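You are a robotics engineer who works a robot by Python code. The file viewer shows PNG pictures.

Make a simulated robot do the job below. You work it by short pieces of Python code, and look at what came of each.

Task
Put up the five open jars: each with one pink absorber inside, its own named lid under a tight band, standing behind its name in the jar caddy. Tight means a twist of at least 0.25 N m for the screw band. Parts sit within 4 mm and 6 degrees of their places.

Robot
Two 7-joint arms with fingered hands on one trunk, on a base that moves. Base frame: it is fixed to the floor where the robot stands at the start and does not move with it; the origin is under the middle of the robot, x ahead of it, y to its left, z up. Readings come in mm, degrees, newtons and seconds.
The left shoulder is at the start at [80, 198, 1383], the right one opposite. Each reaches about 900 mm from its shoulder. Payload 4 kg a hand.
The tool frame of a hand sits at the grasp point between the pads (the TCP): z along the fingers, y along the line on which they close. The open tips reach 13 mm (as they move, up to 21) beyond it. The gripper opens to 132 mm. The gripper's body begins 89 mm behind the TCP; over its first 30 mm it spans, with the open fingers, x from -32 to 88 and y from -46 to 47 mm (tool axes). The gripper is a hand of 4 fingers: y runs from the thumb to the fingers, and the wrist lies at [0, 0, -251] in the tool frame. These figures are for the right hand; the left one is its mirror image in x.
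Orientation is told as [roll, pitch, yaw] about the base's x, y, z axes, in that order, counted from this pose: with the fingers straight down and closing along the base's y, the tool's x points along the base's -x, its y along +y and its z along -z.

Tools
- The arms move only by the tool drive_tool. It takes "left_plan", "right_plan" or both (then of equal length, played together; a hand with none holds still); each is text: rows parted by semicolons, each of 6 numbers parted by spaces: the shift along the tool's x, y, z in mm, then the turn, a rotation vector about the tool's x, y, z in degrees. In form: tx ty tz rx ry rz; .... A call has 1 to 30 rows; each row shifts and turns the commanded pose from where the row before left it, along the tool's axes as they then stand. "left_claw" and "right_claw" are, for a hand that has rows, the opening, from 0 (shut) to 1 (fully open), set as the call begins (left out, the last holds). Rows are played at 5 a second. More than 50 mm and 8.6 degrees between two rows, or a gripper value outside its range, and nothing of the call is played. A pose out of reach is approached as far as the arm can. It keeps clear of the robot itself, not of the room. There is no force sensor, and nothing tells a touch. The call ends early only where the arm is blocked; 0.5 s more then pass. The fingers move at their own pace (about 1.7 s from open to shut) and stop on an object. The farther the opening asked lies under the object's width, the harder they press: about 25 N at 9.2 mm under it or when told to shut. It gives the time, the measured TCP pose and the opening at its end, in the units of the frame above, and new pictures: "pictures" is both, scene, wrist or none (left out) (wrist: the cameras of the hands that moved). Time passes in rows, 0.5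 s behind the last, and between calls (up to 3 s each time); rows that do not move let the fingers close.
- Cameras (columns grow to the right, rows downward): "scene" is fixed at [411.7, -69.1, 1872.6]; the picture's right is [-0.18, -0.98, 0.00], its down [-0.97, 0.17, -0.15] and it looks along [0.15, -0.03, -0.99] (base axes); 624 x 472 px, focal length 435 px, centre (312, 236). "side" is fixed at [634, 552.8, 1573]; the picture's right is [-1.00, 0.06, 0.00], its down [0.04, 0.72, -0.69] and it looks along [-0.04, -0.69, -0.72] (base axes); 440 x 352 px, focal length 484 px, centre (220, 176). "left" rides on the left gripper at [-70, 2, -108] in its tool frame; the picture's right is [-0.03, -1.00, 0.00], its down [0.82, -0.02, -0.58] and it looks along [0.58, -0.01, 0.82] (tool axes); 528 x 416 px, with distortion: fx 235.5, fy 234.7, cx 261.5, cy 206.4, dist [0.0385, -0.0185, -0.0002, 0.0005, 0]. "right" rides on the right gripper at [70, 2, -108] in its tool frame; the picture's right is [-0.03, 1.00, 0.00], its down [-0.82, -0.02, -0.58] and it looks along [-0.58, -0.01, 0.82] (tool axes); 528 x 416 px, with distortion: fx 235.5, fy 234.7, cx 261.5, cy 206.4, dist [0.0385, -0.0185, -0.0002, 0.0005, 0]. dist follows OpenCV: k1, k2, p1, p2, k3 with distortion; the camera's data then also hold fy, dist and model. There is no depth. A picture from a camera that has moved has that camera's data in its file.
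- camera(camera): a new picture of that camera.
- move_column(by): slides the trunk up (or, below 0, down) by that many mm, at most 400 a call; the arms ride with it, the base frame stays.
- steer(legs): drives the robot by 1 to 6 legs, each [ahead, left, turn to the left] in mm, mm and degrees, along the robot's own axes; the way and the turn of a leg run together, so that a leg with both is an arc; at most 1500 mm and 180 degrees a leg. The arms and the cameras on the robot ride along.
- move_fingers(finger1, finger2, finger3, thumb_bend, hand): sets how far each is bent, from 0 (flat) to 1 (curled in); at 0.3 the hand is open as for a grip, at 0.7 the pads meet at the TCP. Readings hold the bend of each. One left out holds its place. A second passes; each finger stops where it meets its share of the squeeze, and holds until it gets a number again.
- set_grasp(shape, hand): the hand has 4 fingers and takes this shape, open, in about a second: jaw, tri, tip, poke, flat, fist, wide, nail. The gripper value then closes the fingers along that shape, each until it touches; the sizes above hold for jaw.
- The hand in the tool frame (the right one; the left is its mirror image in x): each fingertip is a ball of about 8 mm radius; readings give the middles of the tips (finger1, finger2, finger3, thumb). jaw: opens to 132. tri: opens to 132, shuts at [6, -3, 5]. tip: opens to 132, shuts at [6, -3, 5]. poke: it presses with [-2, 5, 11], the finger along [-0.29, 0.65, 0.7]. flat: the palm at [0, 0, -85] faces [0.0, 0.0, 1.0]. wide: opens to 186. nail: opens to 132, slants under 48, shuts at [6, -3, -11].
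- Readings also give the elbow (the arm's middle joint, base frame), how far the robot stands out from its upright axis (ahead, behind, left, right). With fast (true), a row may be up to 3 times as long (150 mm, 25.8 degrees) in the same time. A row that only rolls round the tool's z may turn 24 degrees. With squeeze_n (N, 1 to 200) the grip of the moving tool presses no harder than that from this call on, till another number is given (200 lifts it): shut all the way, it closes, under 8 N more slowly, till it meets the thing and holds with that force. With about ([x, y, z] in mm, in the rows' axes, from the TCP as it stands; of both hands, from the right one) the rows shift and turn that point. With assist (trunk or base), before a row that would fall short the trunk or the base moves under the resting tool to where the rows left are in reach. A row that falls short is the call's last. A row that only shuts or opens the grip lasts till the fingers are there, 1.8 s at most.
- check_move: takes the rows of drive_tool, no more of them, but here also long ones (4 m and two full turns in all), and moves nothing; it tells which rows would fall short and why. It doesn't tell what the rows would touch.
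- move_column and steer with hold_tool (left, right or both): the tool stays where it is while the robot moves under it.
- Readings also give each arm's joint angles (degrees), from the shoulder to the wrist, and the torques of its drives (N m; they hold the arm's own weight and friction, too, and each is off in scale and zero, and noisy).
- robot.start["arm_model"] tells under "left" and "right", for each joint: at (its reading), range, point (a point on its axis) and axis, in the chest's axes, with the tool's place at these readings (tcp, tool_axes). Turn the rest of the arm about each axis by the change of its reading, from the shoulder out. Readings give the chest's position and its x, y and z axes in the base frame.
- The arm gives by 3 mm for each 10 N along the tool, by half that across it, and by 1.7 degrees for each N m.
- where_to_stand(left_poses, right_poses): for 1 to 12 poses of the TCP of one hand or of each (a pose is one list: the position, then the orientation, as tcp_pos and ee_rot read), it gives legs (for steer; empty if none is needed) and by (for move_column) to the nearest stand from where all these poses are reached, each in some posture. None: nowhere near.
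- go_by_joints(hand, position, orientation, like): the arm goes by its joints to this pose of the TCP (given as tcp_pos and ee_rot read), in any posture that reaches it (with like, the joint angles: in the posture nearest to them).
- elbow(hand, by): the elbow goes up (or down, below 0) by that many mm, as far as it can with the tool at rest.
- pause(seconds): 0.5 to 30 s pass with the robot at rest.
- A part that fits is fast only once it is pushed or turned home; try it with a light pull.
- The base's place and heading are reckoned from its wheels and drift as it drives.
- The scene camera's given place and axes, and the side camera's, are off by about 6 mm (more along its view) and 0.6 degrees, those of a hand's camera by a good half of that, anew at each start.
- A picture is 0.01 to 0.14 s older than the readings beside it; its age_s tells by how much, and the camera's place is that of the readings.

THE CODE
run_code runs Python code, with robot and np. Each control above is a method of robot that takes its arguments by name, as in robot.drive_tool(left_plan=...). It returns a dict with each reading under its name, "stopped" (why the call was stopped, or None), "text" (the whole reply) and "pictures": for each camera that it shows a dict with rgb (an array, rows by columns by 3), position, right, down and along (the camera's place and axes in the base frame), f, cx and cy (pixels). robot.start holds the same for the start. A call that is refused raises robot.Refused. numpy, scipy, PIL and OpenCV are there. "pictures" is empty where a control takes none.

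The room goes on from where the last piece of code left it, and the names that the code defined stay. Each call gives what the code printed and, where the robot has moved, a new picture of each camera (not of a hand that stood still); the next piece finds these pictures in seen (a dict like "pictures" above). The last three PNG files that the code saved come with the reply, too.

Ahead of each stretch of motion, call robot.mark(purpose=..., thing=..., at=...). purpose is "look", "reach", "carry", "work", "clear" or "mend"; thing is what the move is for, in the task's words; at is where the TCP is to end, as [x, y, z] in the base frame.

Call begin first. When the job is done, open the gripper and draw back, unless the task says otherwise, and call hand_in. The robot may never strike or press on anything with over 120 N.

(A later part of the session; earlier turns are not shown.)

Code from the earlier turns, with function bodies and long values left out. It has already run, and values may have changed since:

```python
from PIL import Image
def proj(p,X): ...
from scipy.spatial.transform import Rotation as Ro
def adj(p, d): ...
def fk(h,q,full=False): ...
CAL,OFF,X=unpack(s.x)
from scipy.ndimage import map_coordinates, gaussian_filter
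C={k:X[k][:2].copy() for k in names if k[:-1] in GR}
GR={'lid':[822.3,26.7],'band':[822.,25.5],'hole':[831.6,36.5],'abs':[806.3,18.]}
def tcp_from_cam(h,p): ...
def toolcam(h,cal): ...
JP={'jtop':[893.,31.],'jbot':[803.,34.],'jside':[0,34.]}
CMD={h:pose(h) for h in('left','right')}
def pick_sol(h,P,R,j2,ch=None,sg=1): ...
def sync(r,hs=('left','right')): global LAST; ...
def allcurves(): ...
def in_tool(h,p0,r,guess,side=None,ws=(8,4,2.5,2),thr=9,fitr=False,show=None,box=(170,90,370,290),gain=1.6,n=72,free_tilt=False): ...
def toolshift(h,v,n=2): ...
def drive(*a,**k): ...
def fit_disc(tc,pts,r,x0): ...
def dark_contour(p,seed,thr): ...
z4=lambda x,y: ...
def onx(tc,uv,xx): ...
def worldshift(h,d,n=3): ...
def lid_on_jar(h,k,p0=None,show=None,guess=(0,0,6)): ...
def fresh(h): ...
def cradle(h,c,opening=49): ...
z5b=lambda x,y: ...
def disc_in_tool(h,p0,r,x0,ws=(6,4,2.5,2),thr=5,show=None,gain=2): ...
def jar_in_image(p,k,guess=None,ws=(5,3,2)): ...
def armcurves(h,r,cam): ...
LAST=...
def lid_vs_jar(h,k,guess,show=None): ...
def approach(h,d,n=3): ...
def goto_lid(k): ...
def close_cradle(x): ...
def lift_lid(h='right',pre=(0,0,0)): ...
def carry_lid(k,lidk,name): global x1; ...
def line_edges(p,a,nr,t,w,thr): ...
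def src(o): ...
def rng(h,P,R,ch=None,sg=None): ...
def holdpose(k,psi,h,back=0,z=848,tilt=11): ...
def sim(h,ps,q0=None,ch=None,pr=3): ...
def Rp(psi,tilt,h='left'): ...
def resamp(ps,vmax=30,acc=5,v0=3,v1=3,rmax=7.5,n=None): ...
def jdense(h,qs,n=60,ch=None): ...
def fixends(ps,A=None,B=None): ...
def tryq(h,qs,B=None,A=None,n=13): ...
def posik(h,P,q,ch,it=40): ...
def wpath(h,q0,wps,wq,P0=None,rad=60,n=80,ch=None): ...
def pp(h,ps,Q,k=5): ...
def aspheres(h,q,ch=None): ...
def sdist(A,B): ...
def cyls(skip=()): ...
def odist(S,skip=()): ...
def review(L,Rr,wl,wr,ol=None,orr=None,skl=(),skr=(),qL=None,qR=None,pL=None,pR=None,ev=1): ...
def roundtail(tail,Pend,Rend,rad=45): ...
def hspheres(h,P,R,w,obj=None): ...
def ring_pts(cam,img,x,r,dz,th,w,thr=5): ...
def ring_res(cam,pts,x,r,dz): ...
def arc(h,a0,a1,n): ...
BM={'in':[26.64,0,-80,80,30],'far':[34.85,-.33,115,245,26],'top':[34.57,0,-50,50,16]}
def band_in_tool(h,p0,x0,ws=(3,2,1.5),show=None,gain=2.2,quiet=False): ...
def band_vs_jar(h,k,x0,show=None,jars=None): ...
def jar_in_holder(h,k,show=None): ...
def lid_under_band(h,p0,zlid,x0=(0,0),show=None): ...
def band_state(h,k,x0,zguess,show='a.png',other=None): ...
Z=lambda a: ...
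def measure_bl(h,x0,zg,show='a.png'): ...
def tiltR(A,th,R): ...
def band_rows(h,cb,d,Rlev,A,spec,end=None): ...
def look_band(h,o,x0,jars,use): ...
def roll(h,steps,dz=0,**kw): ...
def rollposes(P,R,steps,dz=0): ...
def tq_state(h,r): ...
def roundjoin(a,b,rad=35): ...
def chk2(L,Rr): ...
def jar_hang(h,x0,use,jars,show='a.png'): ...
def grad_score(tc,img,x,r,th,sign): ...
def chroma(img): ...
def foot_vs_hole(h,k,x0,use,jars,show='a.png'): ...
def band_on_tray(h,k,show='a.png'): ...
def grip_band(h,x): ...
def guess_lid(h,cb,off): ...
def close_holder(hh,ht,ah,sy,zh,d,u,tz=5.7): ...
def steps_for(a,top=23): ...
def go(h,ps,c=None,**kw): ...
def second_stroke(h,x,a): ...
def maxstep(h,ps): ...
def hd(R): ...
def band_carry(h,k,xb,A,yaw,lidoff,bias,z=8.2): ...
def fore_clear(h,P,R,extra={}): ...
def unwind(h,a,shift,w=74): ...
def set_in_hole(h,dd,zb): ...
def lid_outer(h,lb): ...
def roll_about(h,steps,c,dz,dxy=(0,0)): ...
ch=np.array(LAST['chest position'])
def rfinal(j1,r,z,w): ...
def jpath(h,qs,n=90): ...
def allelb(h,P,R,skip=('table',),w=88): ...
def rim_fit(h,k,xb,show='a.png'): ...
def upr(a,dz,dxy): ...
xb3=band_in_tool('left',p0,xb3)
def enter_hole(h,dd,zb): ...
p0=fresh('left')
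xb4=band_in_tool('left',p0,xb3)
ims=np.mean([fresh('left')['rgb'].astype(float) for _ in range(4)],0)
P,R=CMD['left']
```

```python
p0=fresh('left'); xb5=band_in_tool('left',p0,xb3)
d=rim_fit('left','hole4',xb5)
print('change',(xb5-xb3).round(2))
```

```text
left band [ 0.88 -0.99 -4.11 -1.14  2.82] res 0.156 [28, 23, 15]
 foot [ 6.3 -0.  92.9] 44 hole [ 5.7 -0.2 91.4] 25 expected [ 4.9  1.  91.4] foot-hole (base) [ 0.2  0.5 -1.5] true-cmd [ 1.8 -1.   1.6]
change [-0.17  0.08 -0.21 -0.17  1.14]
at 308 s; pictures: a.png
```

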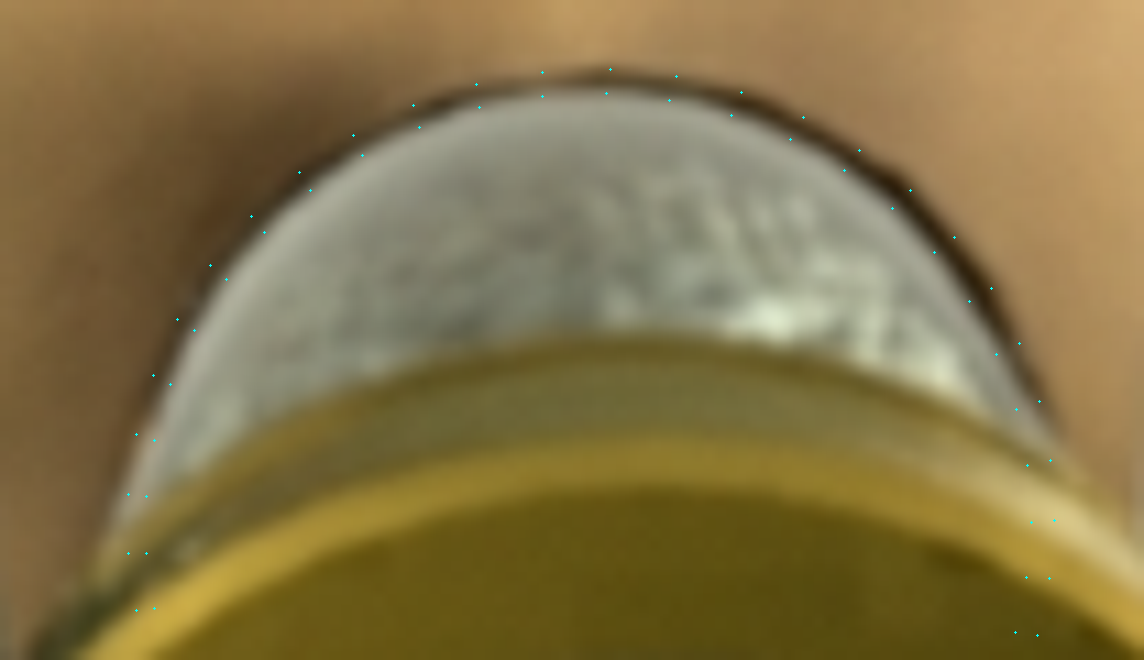

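```python
P,R=CMD['left']; dd=np.array([-.5,-1.8,0]); e0=.9
robot.mark(purpose='carry',thing='white beans jar to its place in the jar caddy',at=[462,-360,903])
r=go('left',[(P+dd+[0,0,.3],R),(P+dd,R),(P+dd+[0,0,-3],R),(P+dd+[0,0,-7],R)])
e=r['left_tcp_pos'][2]-CMD['left'][0][2]-e0; print('extra',e)
if e<1.6:
    P,R=CMD['left']; r=go('left',[(P+[0,.4*z/18,-z],R) for z in(5.5,11.5,15.8,18.0)])
```

```text
t 308.8 stopped None chest [195.3, -160.4, 1307.6]
  left [462.8, -360.0, 925.5] [-0.1, -1.9, -91.8] err [0.8, 0.2, 6.4] [0.01, -0.23, 0.2] w 58.5 
    q [-64.0, -14.0, 85.4, 34.7, 49.1, -131.8, 110.8] tq [-1.08, 10.39, 9.4, 5.61, 0.88, 0.49, -0.3] 
    tips [[-18.8, 36.7, 3.7], [17.9, 37.4, 3.5], [17.5, -39.2, 3.1], [-18.8, -37.0, 4.8]]
extra 5.502125662223966
at 309 s; pictures: scene, side
```

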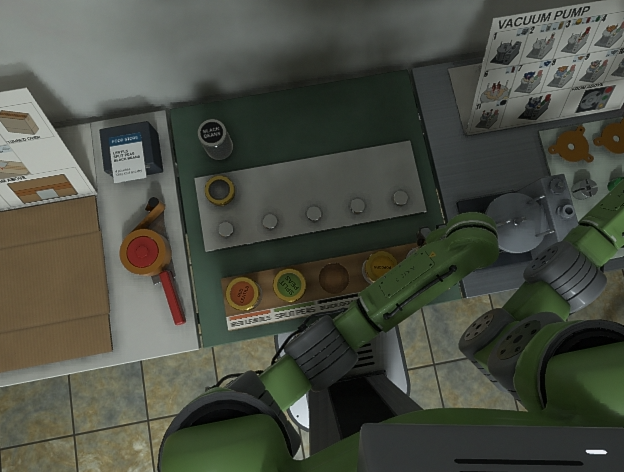

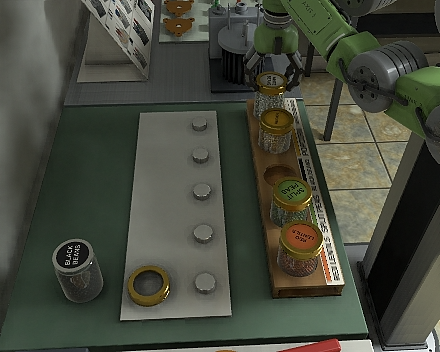

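```python
p0=fresh('left'); xb6=band_in_tool('left',p0,xb5)
d=rim_fit('left','hole4',xb6)
print('change',(xb6-xb5).round(2))
def wrench(h,q,dt):
    p,r_,pts,axs=fk(h,np.array(q,float),True); Jm=np.r_[np.cross(axs,(p-pts)/1000).T,axs.T]; W=np.array([.35,.3,.3,.3,.08,.08,.05])
    w=np.linalg.lstsq(Jm.T/W[:,None],-np.array(dt)/W,rcond=None)[0]; return w[:3].round(1),w[3:].round(2)
base=np.array([0.15,12.7,12.7,8.4,0.1,-0.15,-0.25])
for q,t in (([-64.3,-13.2,85.3,34.4,50.1,-134.7,112.8],[-0.46,10.66,11.26,7.12,0.14,-0.24,-0.27]),([-64.2,-12.4,83.5,34.8,48.7,-132.3,111.4],[0.92,-2.77,-4.26,-3.7,-0.83,-0.72,-0.42]),([-63.7,-14.0,85.5,34.8,49.6,-132.2,110.8],[-0.63,10.18,9.41,5.74,0.17,0.17,-0.31]),([-63.7,-14.6,86.2,34.8,49.8,-132.6,111.1],[0.47,12.81,12.55,8.28,0.4,0.1,-0.25]),([-64.0,-14.0,85.4,34.7,49.1,-131.8,110.8],[-1.08,10.39,9.4,5.61,0.88,0.49,-0.3])):
    F,M=wrench('left',q,np.array(t)-base); Mf=M-np.cross([0,0,-.095],F); print(F,M,'contact offset at foot level (mm)',(np.array([-Mf[1],Mf[0]])/max(F[2],.1)*1000).round())
ims=np.mean([fresh('side')['rgb'].astype(float) for _ in range(6)],0)
Image.fromarray(np.clip(ims*2.2,0,255).astype(np.uint8)).crop((240,85,315,200)).resize((900,1380),Image.BICUBIC).save('c.png')
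```

```text
left band [ 0.93 -0.93 -4.11 -1.71  4.25] res 0.187 [28, 25, 15]
 foot [ 7.5  0.3 92.9] 37 hole [ 6.6  0.5 86.9] 21 expected [ 7.4  0.5 86.9] foot-hole (base) [-0.2  0.7 -6. ] true-cmd [ 1.1 -0.1  4.1]
change [ 0.05  0.05 -0.   -0.57  1.43]
[ 2.5 -2.1  3.2] [0.34 0.5  0.02] contact offset at foot level (mm) [-230.  169.]
[-4.3  4.1 37.2] [-1.09 -0.05  0.15] contact offset at foot level (mm) [ 12. -40.]
[-0.7  5.2  8.3] [-0.77 -0.03  0.06] contact offset at foot level (mm) [  12. -152.]
[-1.4  1.   0.4] [-0.05 -0.58  0.02] contact offset at foot level (mm) [1782. -363.]
[-0.4  7.   7.6] [-1.14 -0.73  0.07] contact offset at foot level (mm) [ 101. -238.]
at 309 s; pictures: a.png, c.png
```

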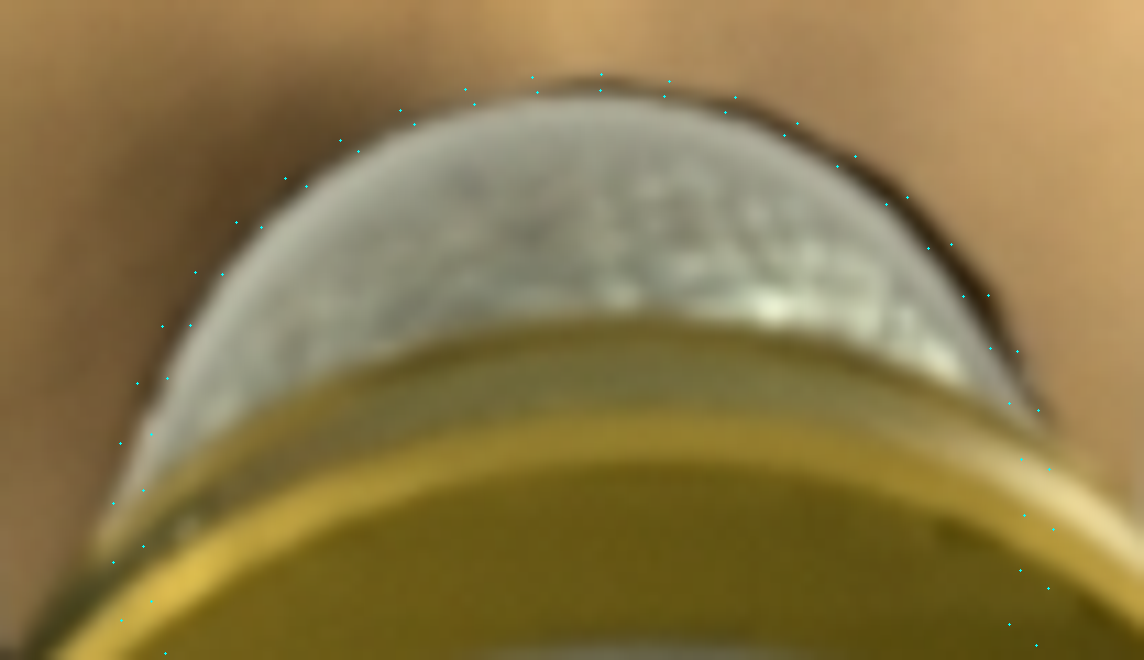

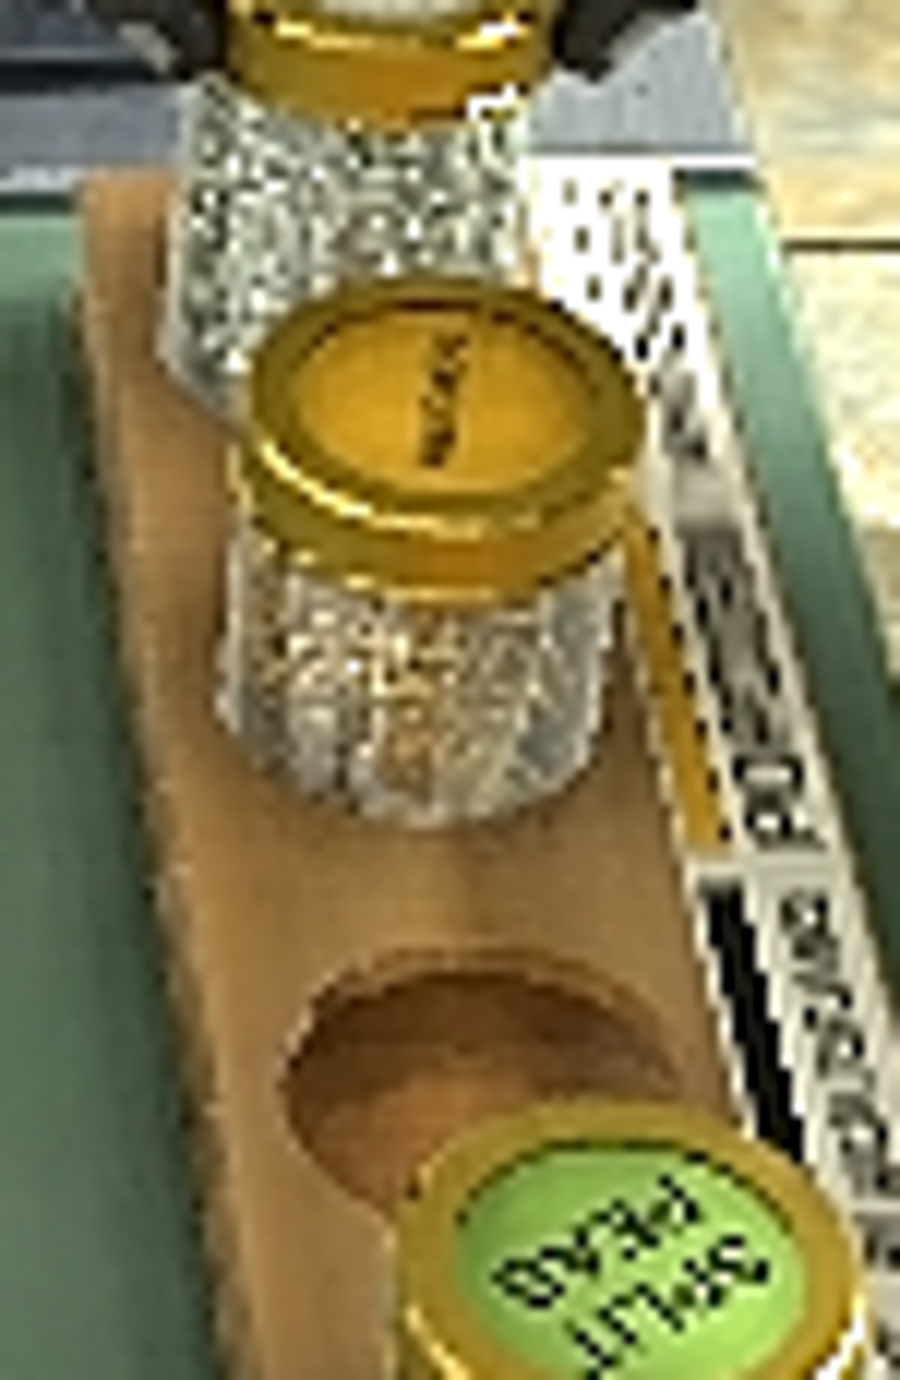

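```python
def gaps(h,k,n=6,angs=np.arange(-70,71,10),pr=True):
    ims=[fresh(h) for _ in range(n)]; img=np.mean([(q['rgb']/255.)**2.2 for q in ims],0); P_,Rm=tcp_from_cam(h,ims[0]); tc=toolcam(h,CAL)
    c0=Rm.T@(np.r_[C[k],836.07]-P_); nn=Rm.T@np.array([0,0,-1.]); Rx=Ro.from_rotvec([-nn[1],nn[0],0]); out=[]
    for a in angs:
        rr=np.arange(28,45,.2); prof=[]
        for da in(-4,-2,0,2,4):
            th=arc(h,a+da,a+da,1)[0]; X=c0+Rx.apply(np.c_[rr*np.cos(th),rr*np.sin(th),0*rr]); uv=proj(tc,X)[:,::-1].T
            prof.append(np.stack([map_coordinates(img[...,c],uv,order=1) for c in range(3)],1))
        pf=np.mean(prof,0); ratio=pf[:,2]/np.maximum(pf[:,0],1e-4); mid=(np.median(ratio[:10])+np.median(ratio[-10:]))/2; i0=int(np.argmax(ratio<mid))
        lo,hi=max(i0-13,3),min(i0+16,len(rr)-4); jar=pf[lo-3:lo+1].mean(0); wood=pf[hi:hi+4].mean(0)
        A=np.c_[jar,wood]; f=np.linalg.lstsq(A,pf[lo:hi].T,rcond=None)[0]
        rj=rr[lo]-.1+f[0].sum()*.2; rw=rr[hi]-.1-f[1].sum()*.2; out.append((a,rj,rw,rw-rj))
    out=np.array(out)
    if pr: print('ang',out[:,0].astype(int),'\njar',out[:,1].round(1),'\nrim',out[:,2].round(1),'\ngap',out[:,3].round(1))
    return out
g=gaps('left','hole4'); print(arc('left',-50,-50,1),arc('left',50,50,1))
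st=robot.start['pictures']; print({k:v['rgb'].shape for k,v in st.items()})
Image.fromarray(np.clip(st['side']['rgb']*2.2,0,255).astype(np.uint8)).crop((230,85,350,300)).resize((720,1290),Image.BICUBIC).save('b.png')
Image.fromarray(np.clip(st['scene']['rgb']*2.2,0,255).astype(np.uint8)).crop((210,215,480,345)).resize((1620,780),Image.BICUBIC).save('c.png')
```

```text
ang [-70 -60 -50 -40 -30 -20 -10   0  10  20  30  40  50  60  70] 
jar [30.4 35.1 35.3 35.5 35.7 36.  36.1 36.1 36.  35.8 35.6 35.3 35.  30.9
 30. ] 
rim [30.1 35.7 35.8 36.  36.3 36.6 36.5 36.8 36.7 36.9 37.  37.3 37.3 30.9
 30. ] 
gap [-0.3  0.7  0.5  0.5  0.6  0.6  0.4  0.7  0.7  1.1  1.4  2.   2.4 -0.
 -0. ]
[2.26892803] [4.01425728]
{'scene': (472, 624, 3), 'right': (416, 528, 3), 'left': (416, 528, 3), 'side': (352, 440, 3)}
at 309 s; pictures: b.png, c.png
```

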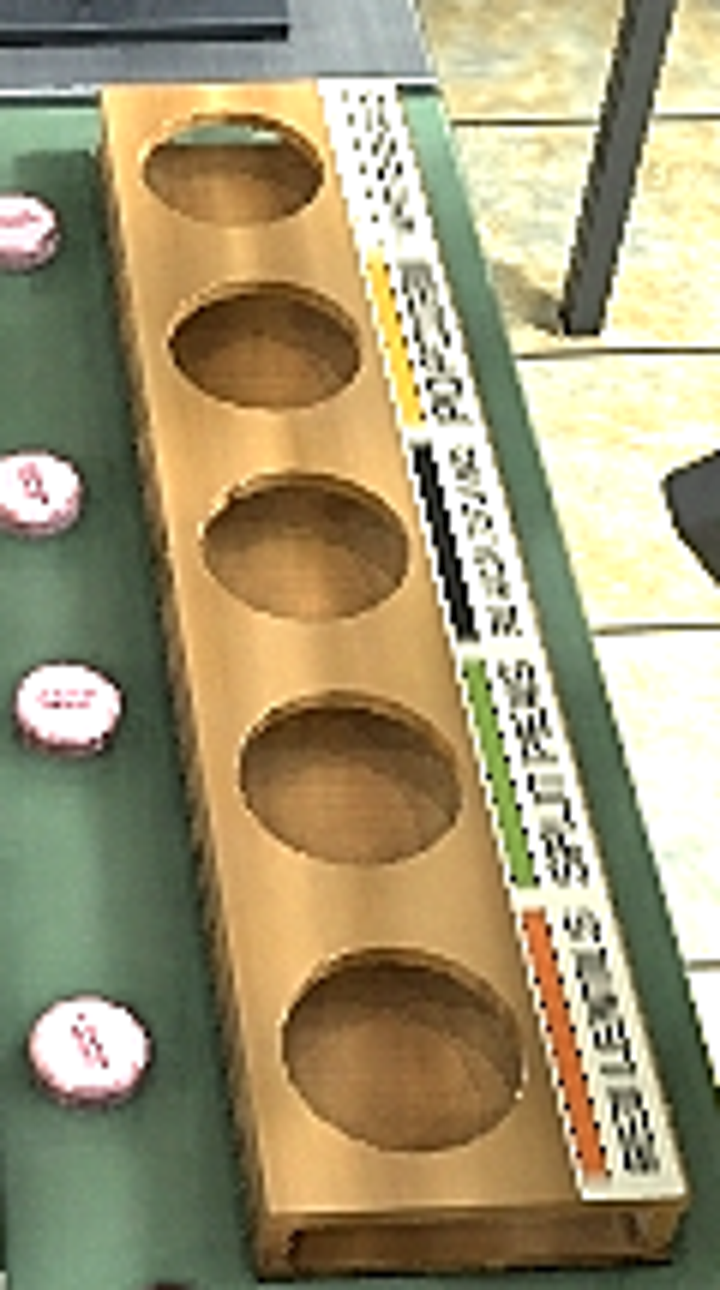

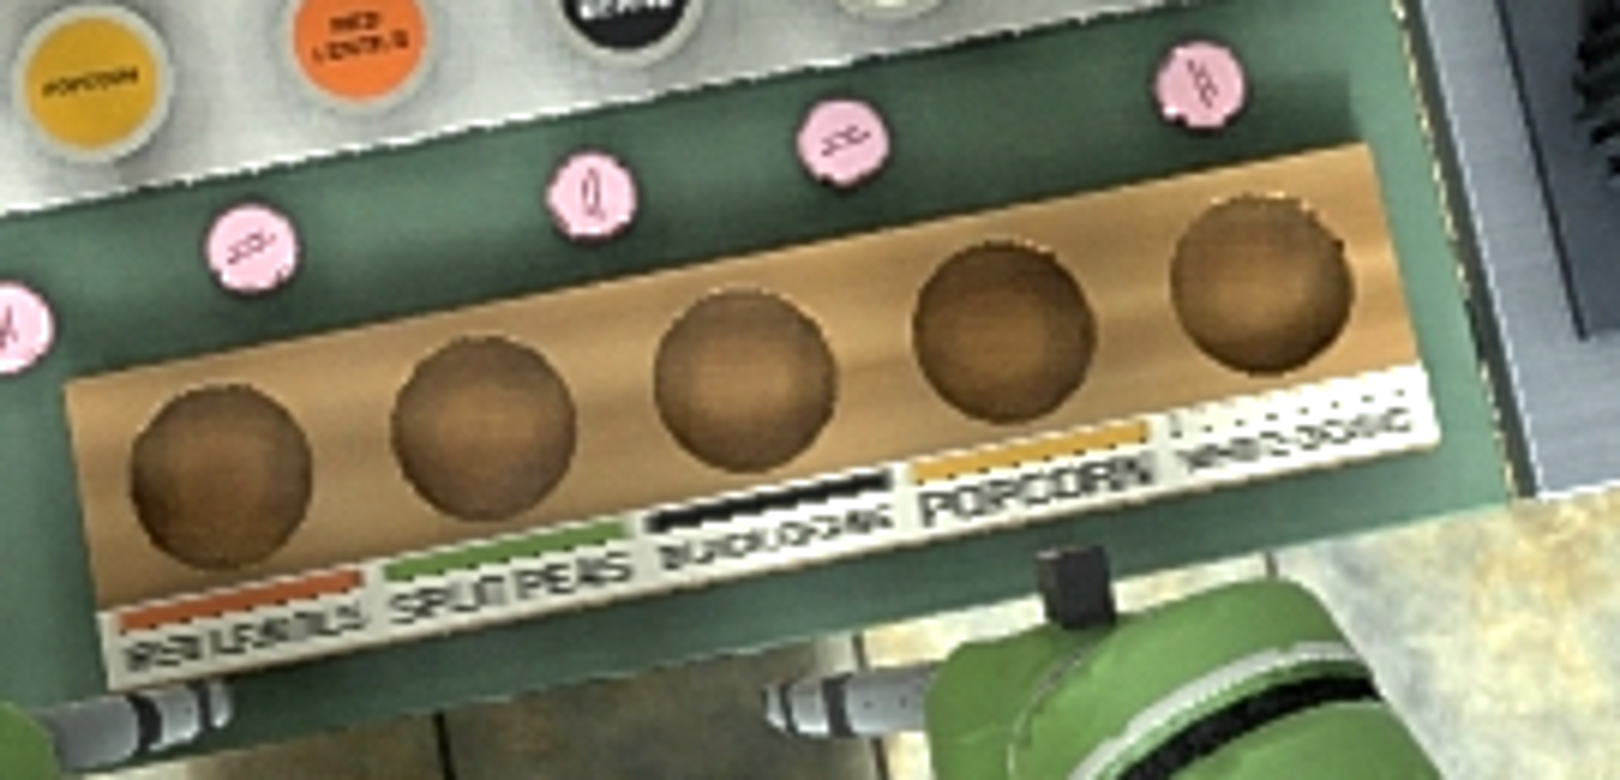

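```python
P,R=CMD['left']
robot.mark(purpose='mend',thing='white beans jar, caught on the rim of its caddy hole',at=(P+[-1.5,.4,8]).round().tolist())
r=go('left',[(P+[0,.2,4.5],R),(P+[-.8,.4,7.5],R),(P+[-1.5,.4,8],R)])
```

```text
t 309.7 stopped None chest [196.7, -161.4, 1307.8]
  left [462.7, -359.5, 929.1] [-0.2, -1.7, -91.7] err [2.2, 0.3, 2.0] [0.21, -0.14, 0.3] w 58.4 
    q [-64.1, -14.6, 86.8, 34.4, 49.7, -132.7, 111.5] tq [-1.39, 13.79, 13.39, 8.66, 1.02, 0.46, -0.27] 
    tips [[-18.8, 36.7, 3.7], [17.9, 37.4, 3.5], [17.5, -39.2, 3.1], [-18.8, -37.0, 4.8]]
at 310 s; pictures: scene, left, side
```

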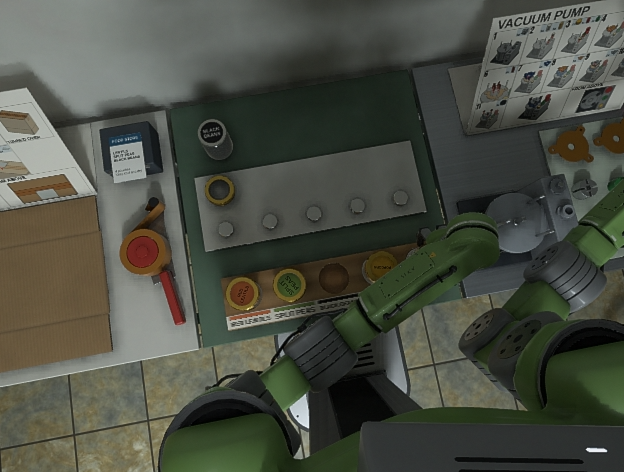

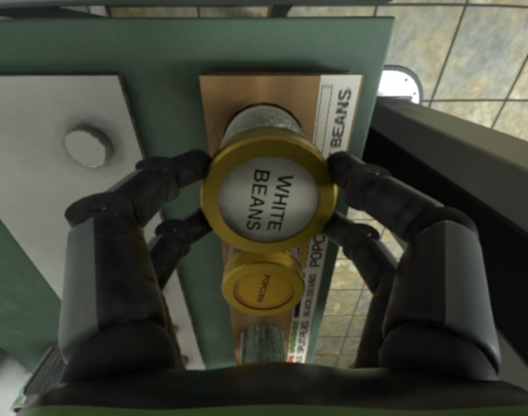

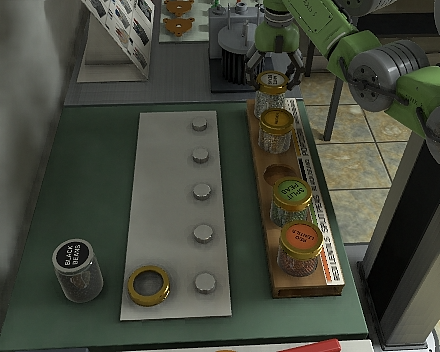

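```python
p0=fresh('left'); xb7=band_in_tool('left',p0,xb6)
d=rim_fit('left','hole4',xb7)
g=gaps('left','hole4',angs=np.arange(-60,61,10))
def circfit(g,lim=51):
    m=np.abs(g[:,0])<lim; a=np.radians(g[m,0]); A=np.c_[np.ones(m.sum()),np.sin(a),np.cos(a)]
    for j,n in((1,'jar'),(2,'rim'),(3,'gap')): print(n,'r0, right, toward camera',np.linalg.lstsq(A,g[m,j],rcond=None)[0].round(2))
circfit(g)
```

```text
left band [ 0.61 -0.87 -4.35 -1.11  3.01] res 0.156 [30, 23, 14]
 foot [ 6.2  0.7 92.7] 29 hole [ 6.4  0.8 92.9] 35 expected [ 5.   1.8 92.9] foot-hole (base) [-0.1 -0.2  0.2] true-cmd [ 2.4 -0.6  2. ]
ang [-60 -50 -40 -30 -20 -10   0  10  20  30  40  50  60] 
jar [32.9 32.6 32.6 32.6 32.5 32.8 32.9 33.1 33.3 33.6 33.9 34.2 34.6] 
rim [34.1 34.3 34.6 34.4 34.9 34.6 35.  35.2 35.4 35.6 36.2 36.3 36.4] 
gap [1.2 1.7 2.  1.9 2.3 1.9 2.1 2.1 2.1 2.  2.3 2.1 1.8]
jar r0, right, toward camera [34.35  1.05 -1.46]
rim r0, right, toward camera [36.04  1.22 -1.06]
gap r0, right, toward camera [1.7  0.17 0.4 ]
at 310 s; pictures: a.png
```

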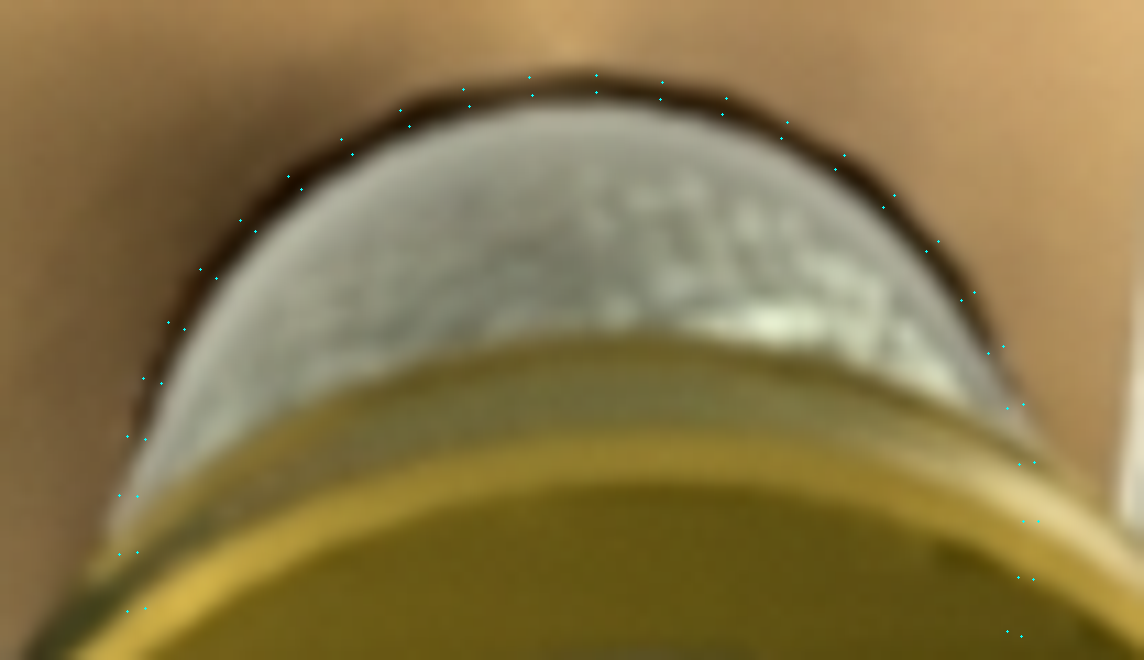

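```python
print(CAL.keys(), GR, JP, BM)
ims=[fresh('left') for _ in range(8)]; img=np.mean([q['rgb'].astype(float) for q in ims],0); pL=adj(ims[0],CAL['left'])
print(pL['position'])
A_=Image.fromarray(np.clip(img*2.6,0,255).astype(np.uint8))
Image.fromarray(np.vstack([np.array(A_.crop((190,58,290,92)).resize((1500,510),Image.BICUBIC)),np.array(A_.crop((280,58,380,92)).resize((1500,510),Image.BICUBIC))])).save('a.png')
ims=[fresh('side') for _ in range(8)]; imgS=np.mean([q['rgb'].astype(float) for q in ims],0); pS=ims[0]
Image.fromarray(np.clip(imgS*3,0,255).astype(np.uint8)).crop((260,265,360,310)).resize((1500,675),Image.BICUBIC).save('b.png')
```

```text
dict_keys(['scene', 'side', 'left', 'right']) {'lid': array([826.12002535,  26.69687902]), 'band': array([825.16052068,  26.64198314]), 'hole': array([836.06758691,  36.5621665 ]), 'abs': array([809.51272017,  17.14981791])} {'jtop': array([894.9035106 ,  31.22459515]), 'jbot': array([803.10954406,  35.19719177]), 'jside': [0, np.float64(35.188739888853085)]} {'in': [26.64, 0, -80, 80, 30], 'far': [34.85, -0.33, 115, 245, 26], 'top': [34.57, 0, -50, 50, 16]}
[ 465.25892663 -426.09383017 1038.41036063]
at 310 s; pictures: a.png, b.png
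```

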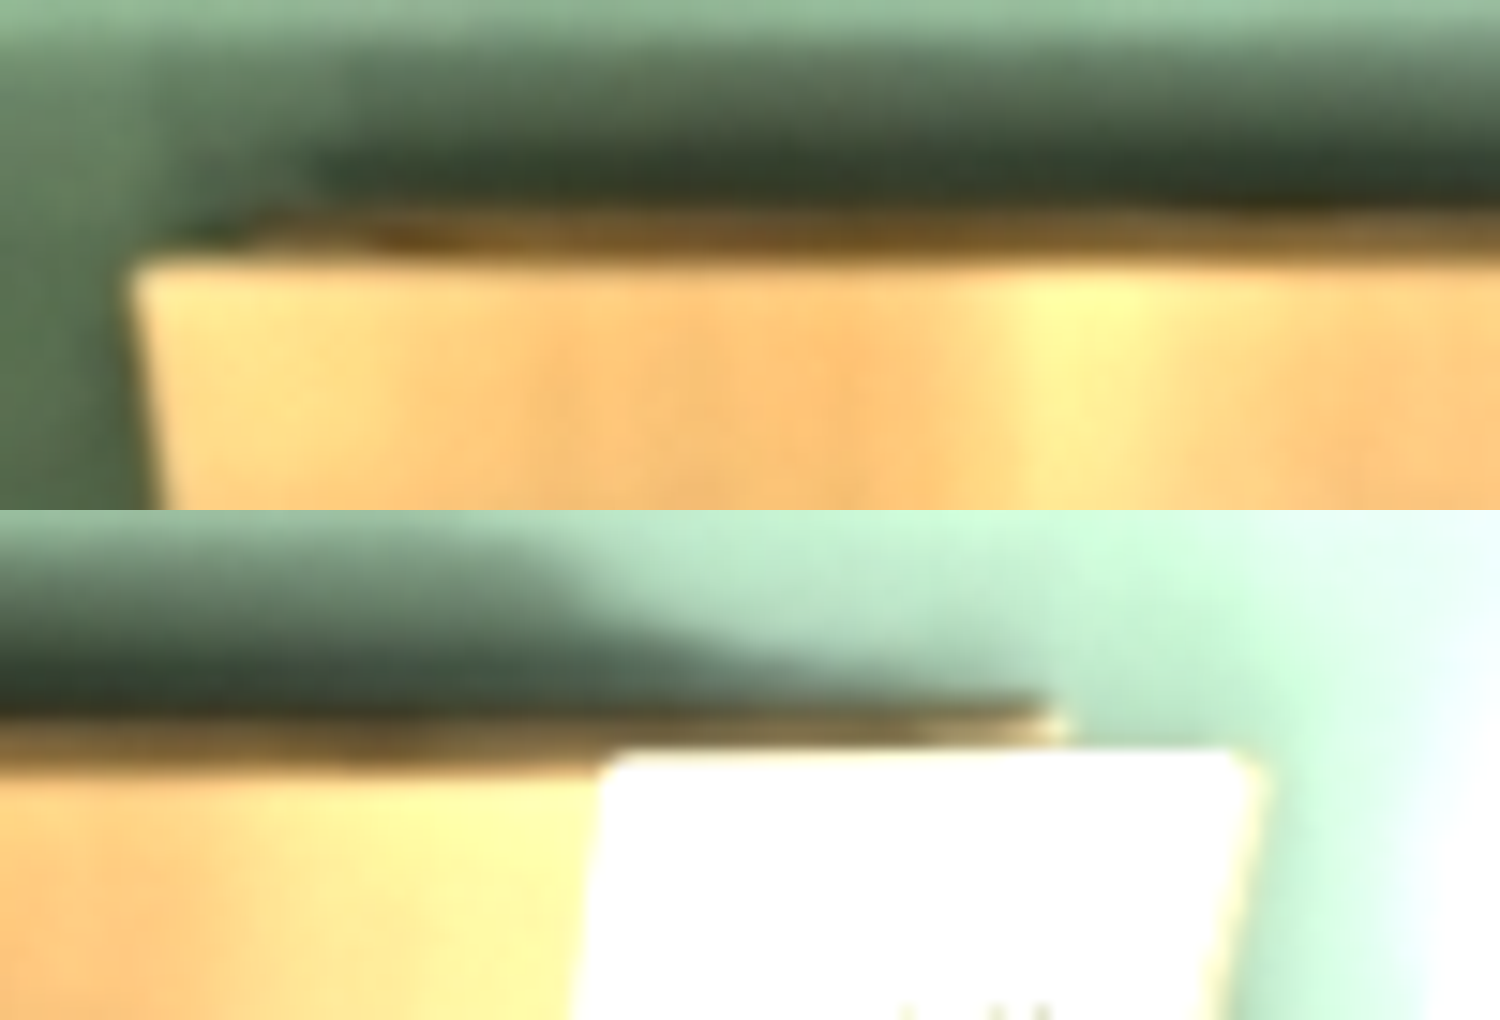

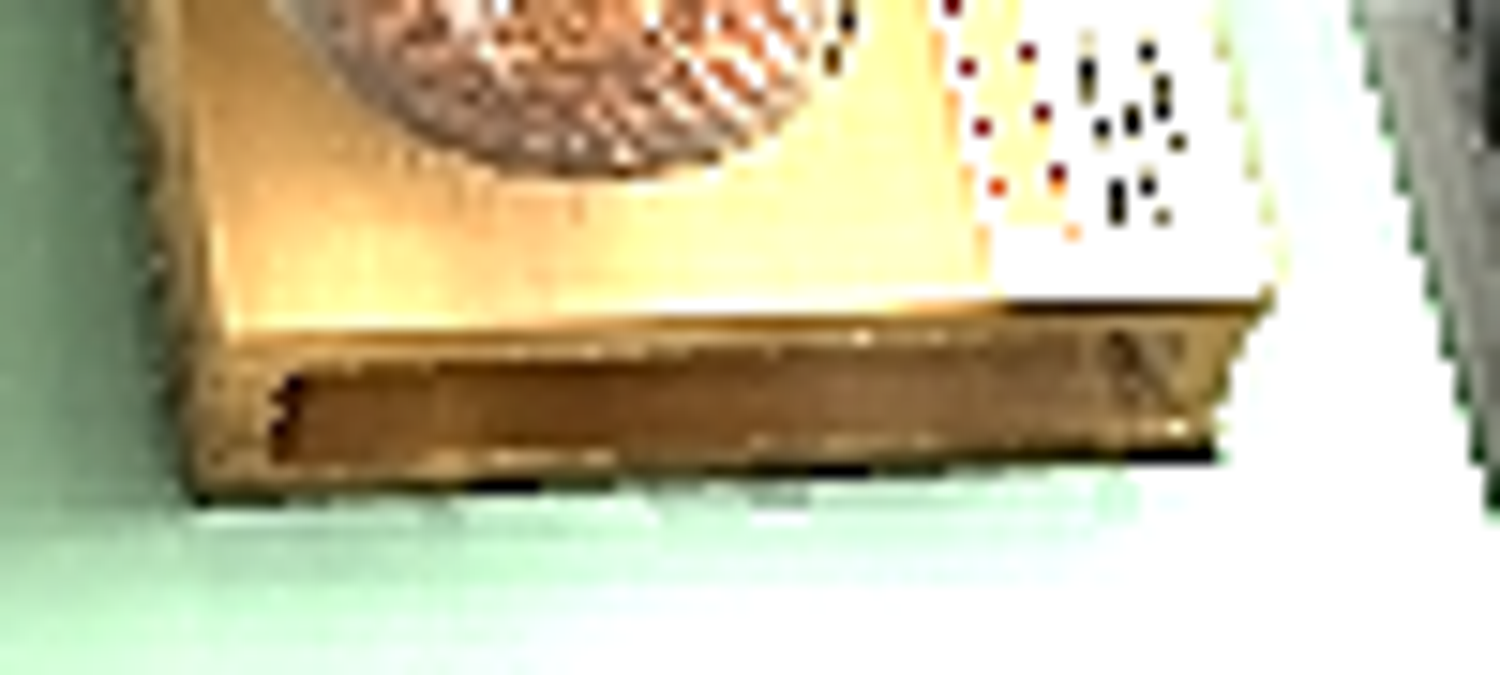

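```python
print(LAST['right_joint torques'],LAST['right_joint angles'],LAST['left_joint torques'])
base=np.array([0.2,12.75,12.75,8.3,0.11,-0.13,-0.24])
ST={'a1s':([-64.3,-13.2,85.3,34.4,50.1,-134.7,112.8],[-0.46,10.66,11.26,7.12,0.14,-0.24,-0.27]),'a1':([-64.2,-12.4,83.5,34.8,48.7,-132.3,111.4],[0.92,-2.77,-4.26,-3.7,-0.83,-0.72,-0.42]),'a2':([-63.7,-14.0,85.5,34.8,49.6,-132.2,110.8],[-0.63,10.18,9.41,5.74,0.17,0.17,-0.31]),'un':([-63.7,-14.6,86.2,34.8,49.8,-132.6,111.1],[0.47,12.81,12.55,8.28,0.4,0.1,-0.25]),'a3':([-64.0,-14.0,85.4,34.7,49.1,-131.8,110.8],[-1.08,10.39,9.4,5.61,0.88,0.49,-0.3]),'now':(LAST['left_joint angles'],LAST['left_joint torques'])}
W=np.array([.45,.5,.45,.35,.08,.08,.04])
for n,(q,t) in ST.items():
    p,r_,pts,axs=fk('left',np.array(q,float),True); dt=np.array(t)-base; res=[]
    for a in range(0,360,30):
        X=p+r_@np.array([5,0,95.])+35.5*np.array([np.cos(np.radians(a)),np.sin(np.radians(a)),0]); Jm=np.cross(axs,(X-pts)/1000)
        F=np.linalg.lstsq(Jm/W[:,None],-dt/W,rcond=None)[0]; res.append((round(float(np.sum(((Jm@F+dt)/W)**2)),1),a,F.round(1).tolist()))
    print(n,sorted(res)[:3],'worst',max(res)[:2])
q,t=ST['now']; p,r_,pts,axs=fk('left',np.array(q,float),True); dt=np.array(t)-base
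for z in(-130,-60,0,50,95):
    X=p+r_@np.array([0,0,z]); Jm=np.cross(axs,(X-pts)/1000); F=np.linalg.lstsq(Jm/W[:,None],-dt/W,rcond=None)[0]; print(z,F.round(1),((Jm@F+dt)/W).round(1))
print(axs.round(2),(pts+ch).round())
```

```text
[0.04, 10.6, 11.36, 8.92, 0.61, 0.25, 0.03] [56.1, 5.7, 67.3, 28.7, 109.7, -46.5, -9.6] [-1.39, 13.79, 13.39, 8.66, 1.02, 0.46, -0.27]
a1s [(1.9, 180, [0.8, -0.7, 3.2]), (1.9, 210, [0.7, -0.5, 3.2]), (2.1, 240, [0.6, -0.4, 3.2])] worst (5.9, 30)
a1 [(16.8, 120, [-1.3, -3.8, 37.3]), (18.1, 150, [0.2, -2.6, 37.1]), (22.9, 90, [-3.2, -4.3, 37.3])] worst (53.4, 330)
a2 [(6.1, 300, [-0.7, 2.1, 8.2]), (6.2, 330, [-1.1, 1.9, 8.3]), (6.8, 270, [-0.1, 2.0, 8.1])] worst (10.1, 180)
un [(2.0, 30, [0.5, 0.6, 0.5]), (2.1, 0, [0.5, 0.6, 0.5]), (2.2, 60, [0.5, 0.6, 0.5])] worst (3.1, 120)
a3 [(3.4, 270, [1.7, 2.6, 7.8]), (3.6, 300, [1.3, 2.5, 7.8]), (4.2, 330, [1.1, 2.2, 7.8])] worst (19.8, 120)
now [(1.2, 0, [2.6, 1.1, -1.6]), (1.7, 240, [2.3, 1.1, -1.5]), (2.1, 330, [2.6, 1.1, -1.6])] worst (14.1, 120)
-130 [ 5.3  3.9 -1.2] [ 2.7  0.4 -0.1 -0.3  1.9 -0.1 -0.8]
-60 [ 4.2  2.1 -1.5] [ 1.   0.7 -0.3 -0.4  0.5 -0.1 -0.8]
0 [ 3.4  1.5 -1.7] [ 0.1  0.7 -0.3 -0.4  0.1 -0.1 -0.8]
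50 [ 2.9  1.2 -1.7] [-0.5  0.7 -0.3 -0.4 -0.1 -0.1 -0.8]
95 [ 2.5  1.  -1.7] [-0.9  0.7 -0.3 -0.4 -0.1 -0.1 -0.8]
[[-0.    0.    1.  ]
 [-0.9  -0.44 -0.  ]
 [-0.9  -0.44 -0.  ]
 [-0.9  -0.44 -0.  ]
 [-0.42  0.86 -0.29]
 [-0.8   0.36  0.49]
 [ 0.    0.03  1.  ]] [[ 276.   40. 1408.]
 [ 276.   40. 1308.]
 [ 257.   78. 1145.]
 [ 332.  -76. 1128.]
 [ 377. -169. 1122.]
 [ 464. -348. 1181.]
 [ 464. -351. 1111.]]
at 310 s; pictures: none, as the robot has not moved
```

```python
ims=[fresh('left') for _ in range(24)]; img=np.mean([q['rgb'].astype(float) for q in ims],0)
IMG_NOW=img.copy()
g_=np.clip(img/130,0,1)**.55*255
Image.fromarray(g_.astype(np.uint8)).crop((210,95,320,160)).resize((1540,910),Image.LANCZOS).save('a.png')
for u in (240,262,285,298): print(u,[tuple(img[v,u].round().astype(int)) for v in range(int(np.argmin(img[98:135,u].sum(1)))+94,int(np.argmin(img[98:135,u].sum(1)))+106)])
ims=[fresh('side') for _ in range(16)]; imgS=np.mean([q['rgb'].astype(float) for q in ims],0)
a=Image.fromarray((np.clip(imgS/160,0,1)**.7*255).astype(np.uint8))
Image.fromarray(np.hstack([np.array(a.crop((45,232,115,312)).resize((840,960),Image.LANCZOS)),np.array(a.crop((243,62,303,142)).resize((720,960),Image.LANCZOS))])).save('b.png')
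```

```text
240 [(np.int64(55), np.int64(42), np.int64(25)), (np.int64(54), np.int64(41), np.int64(25)), (np.int64(50), np.int64(39), np.int64(24)), (np.int64(38), np.int64(28), np.int64(15)), (np.int64(23), np.int64(14), np.int64(4)), (np.int64(24), np.int64(17), np.int64(9)), (np.int64(46), np.int64(42), np.int64(35)), (np.int64(72), np.int64(70), np.int64(62)), (np.int64(87), np.int64(87), np.int64(78)), (np.int64(91), np.int64(91), np.int64(81)), (np.int64(88), np.int64(89), np.int64(79)), (np.int64(85), np.int64(85), np.int64(75))]
262 [(np.int64(101), np.int64(83), np.int64(55)), (np.int64(92), np.int64(75), np.int64(51)), (np.int64(65), np.int64(51), np.int64(31)), (np.int64(43), np.int64(32), np.int64(17)), (np.int64(38), np.int64(31), np.int64(19)), (np.int64(58), np.int64(54), np.int64(43)), (np.int64(85), np.int64(83), np.int64(73)), (np.int64(88), np.int64(88), np.int64(78)), (np.int64(84), np.int64(84), np.int64(74)), (np.int64(81), np.int64(81), np.int64(71)), (np.int64(78), np.int64(78), np.int64(68)), (np.int64(75), np.int64(75), np.int64(65))]
285 [(np.int64(80), np.int64(64), np.int64(43)), (np.int64(76), np.int64(61), np.int64(42)), (np.int64(63), np.int64(49), np.int64(32)), (np.int64(41), np.int64(29), np.int64(16)), (np.int64(30), np.int64(23), np.int64(12)), (np.int64(50), np.int64(46), np.int64(38)), (np.int64(76), np.int64(74), np.int64(66)), (np.int64(88), np.int64(87), np.int64(78)), (np.int64(88), np.int64(88), np.int64(79)), (np.int64(84), np.int64(84), np.int64(75)), (np.int64(80), np.int64(80), np.int64(71)), (np.int64(79), np.int64(79), np.int64(69))]
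298 [(np.int64(82), np.int64(67), np.int64(45)), (np.int64(72), np.int64(58), np.int64(38)), (np.int64(57), np.int64(45), np.int64(27)), (np.int64(42), np.int64(32), np.int64(16)), (np.int64(34), np.int64(26), np.int64(12)), (np.int64(36), np.int64(29), np.int64(17)), (np.int64(46), np.int64(41), np.int64(30)), (np.int64(61), np.int64(57), np.int64(48)), (np.int64(74), np.int64(72), np.int64(63)), (np.int64(80), np.int64(79), np.int64(70)), (np.int64(80), np.int64(80), np.int64(70)), (np.int64(79), np.int64(80), np.int64(70))]
at 310 s; pictures: a.png, b.png
```

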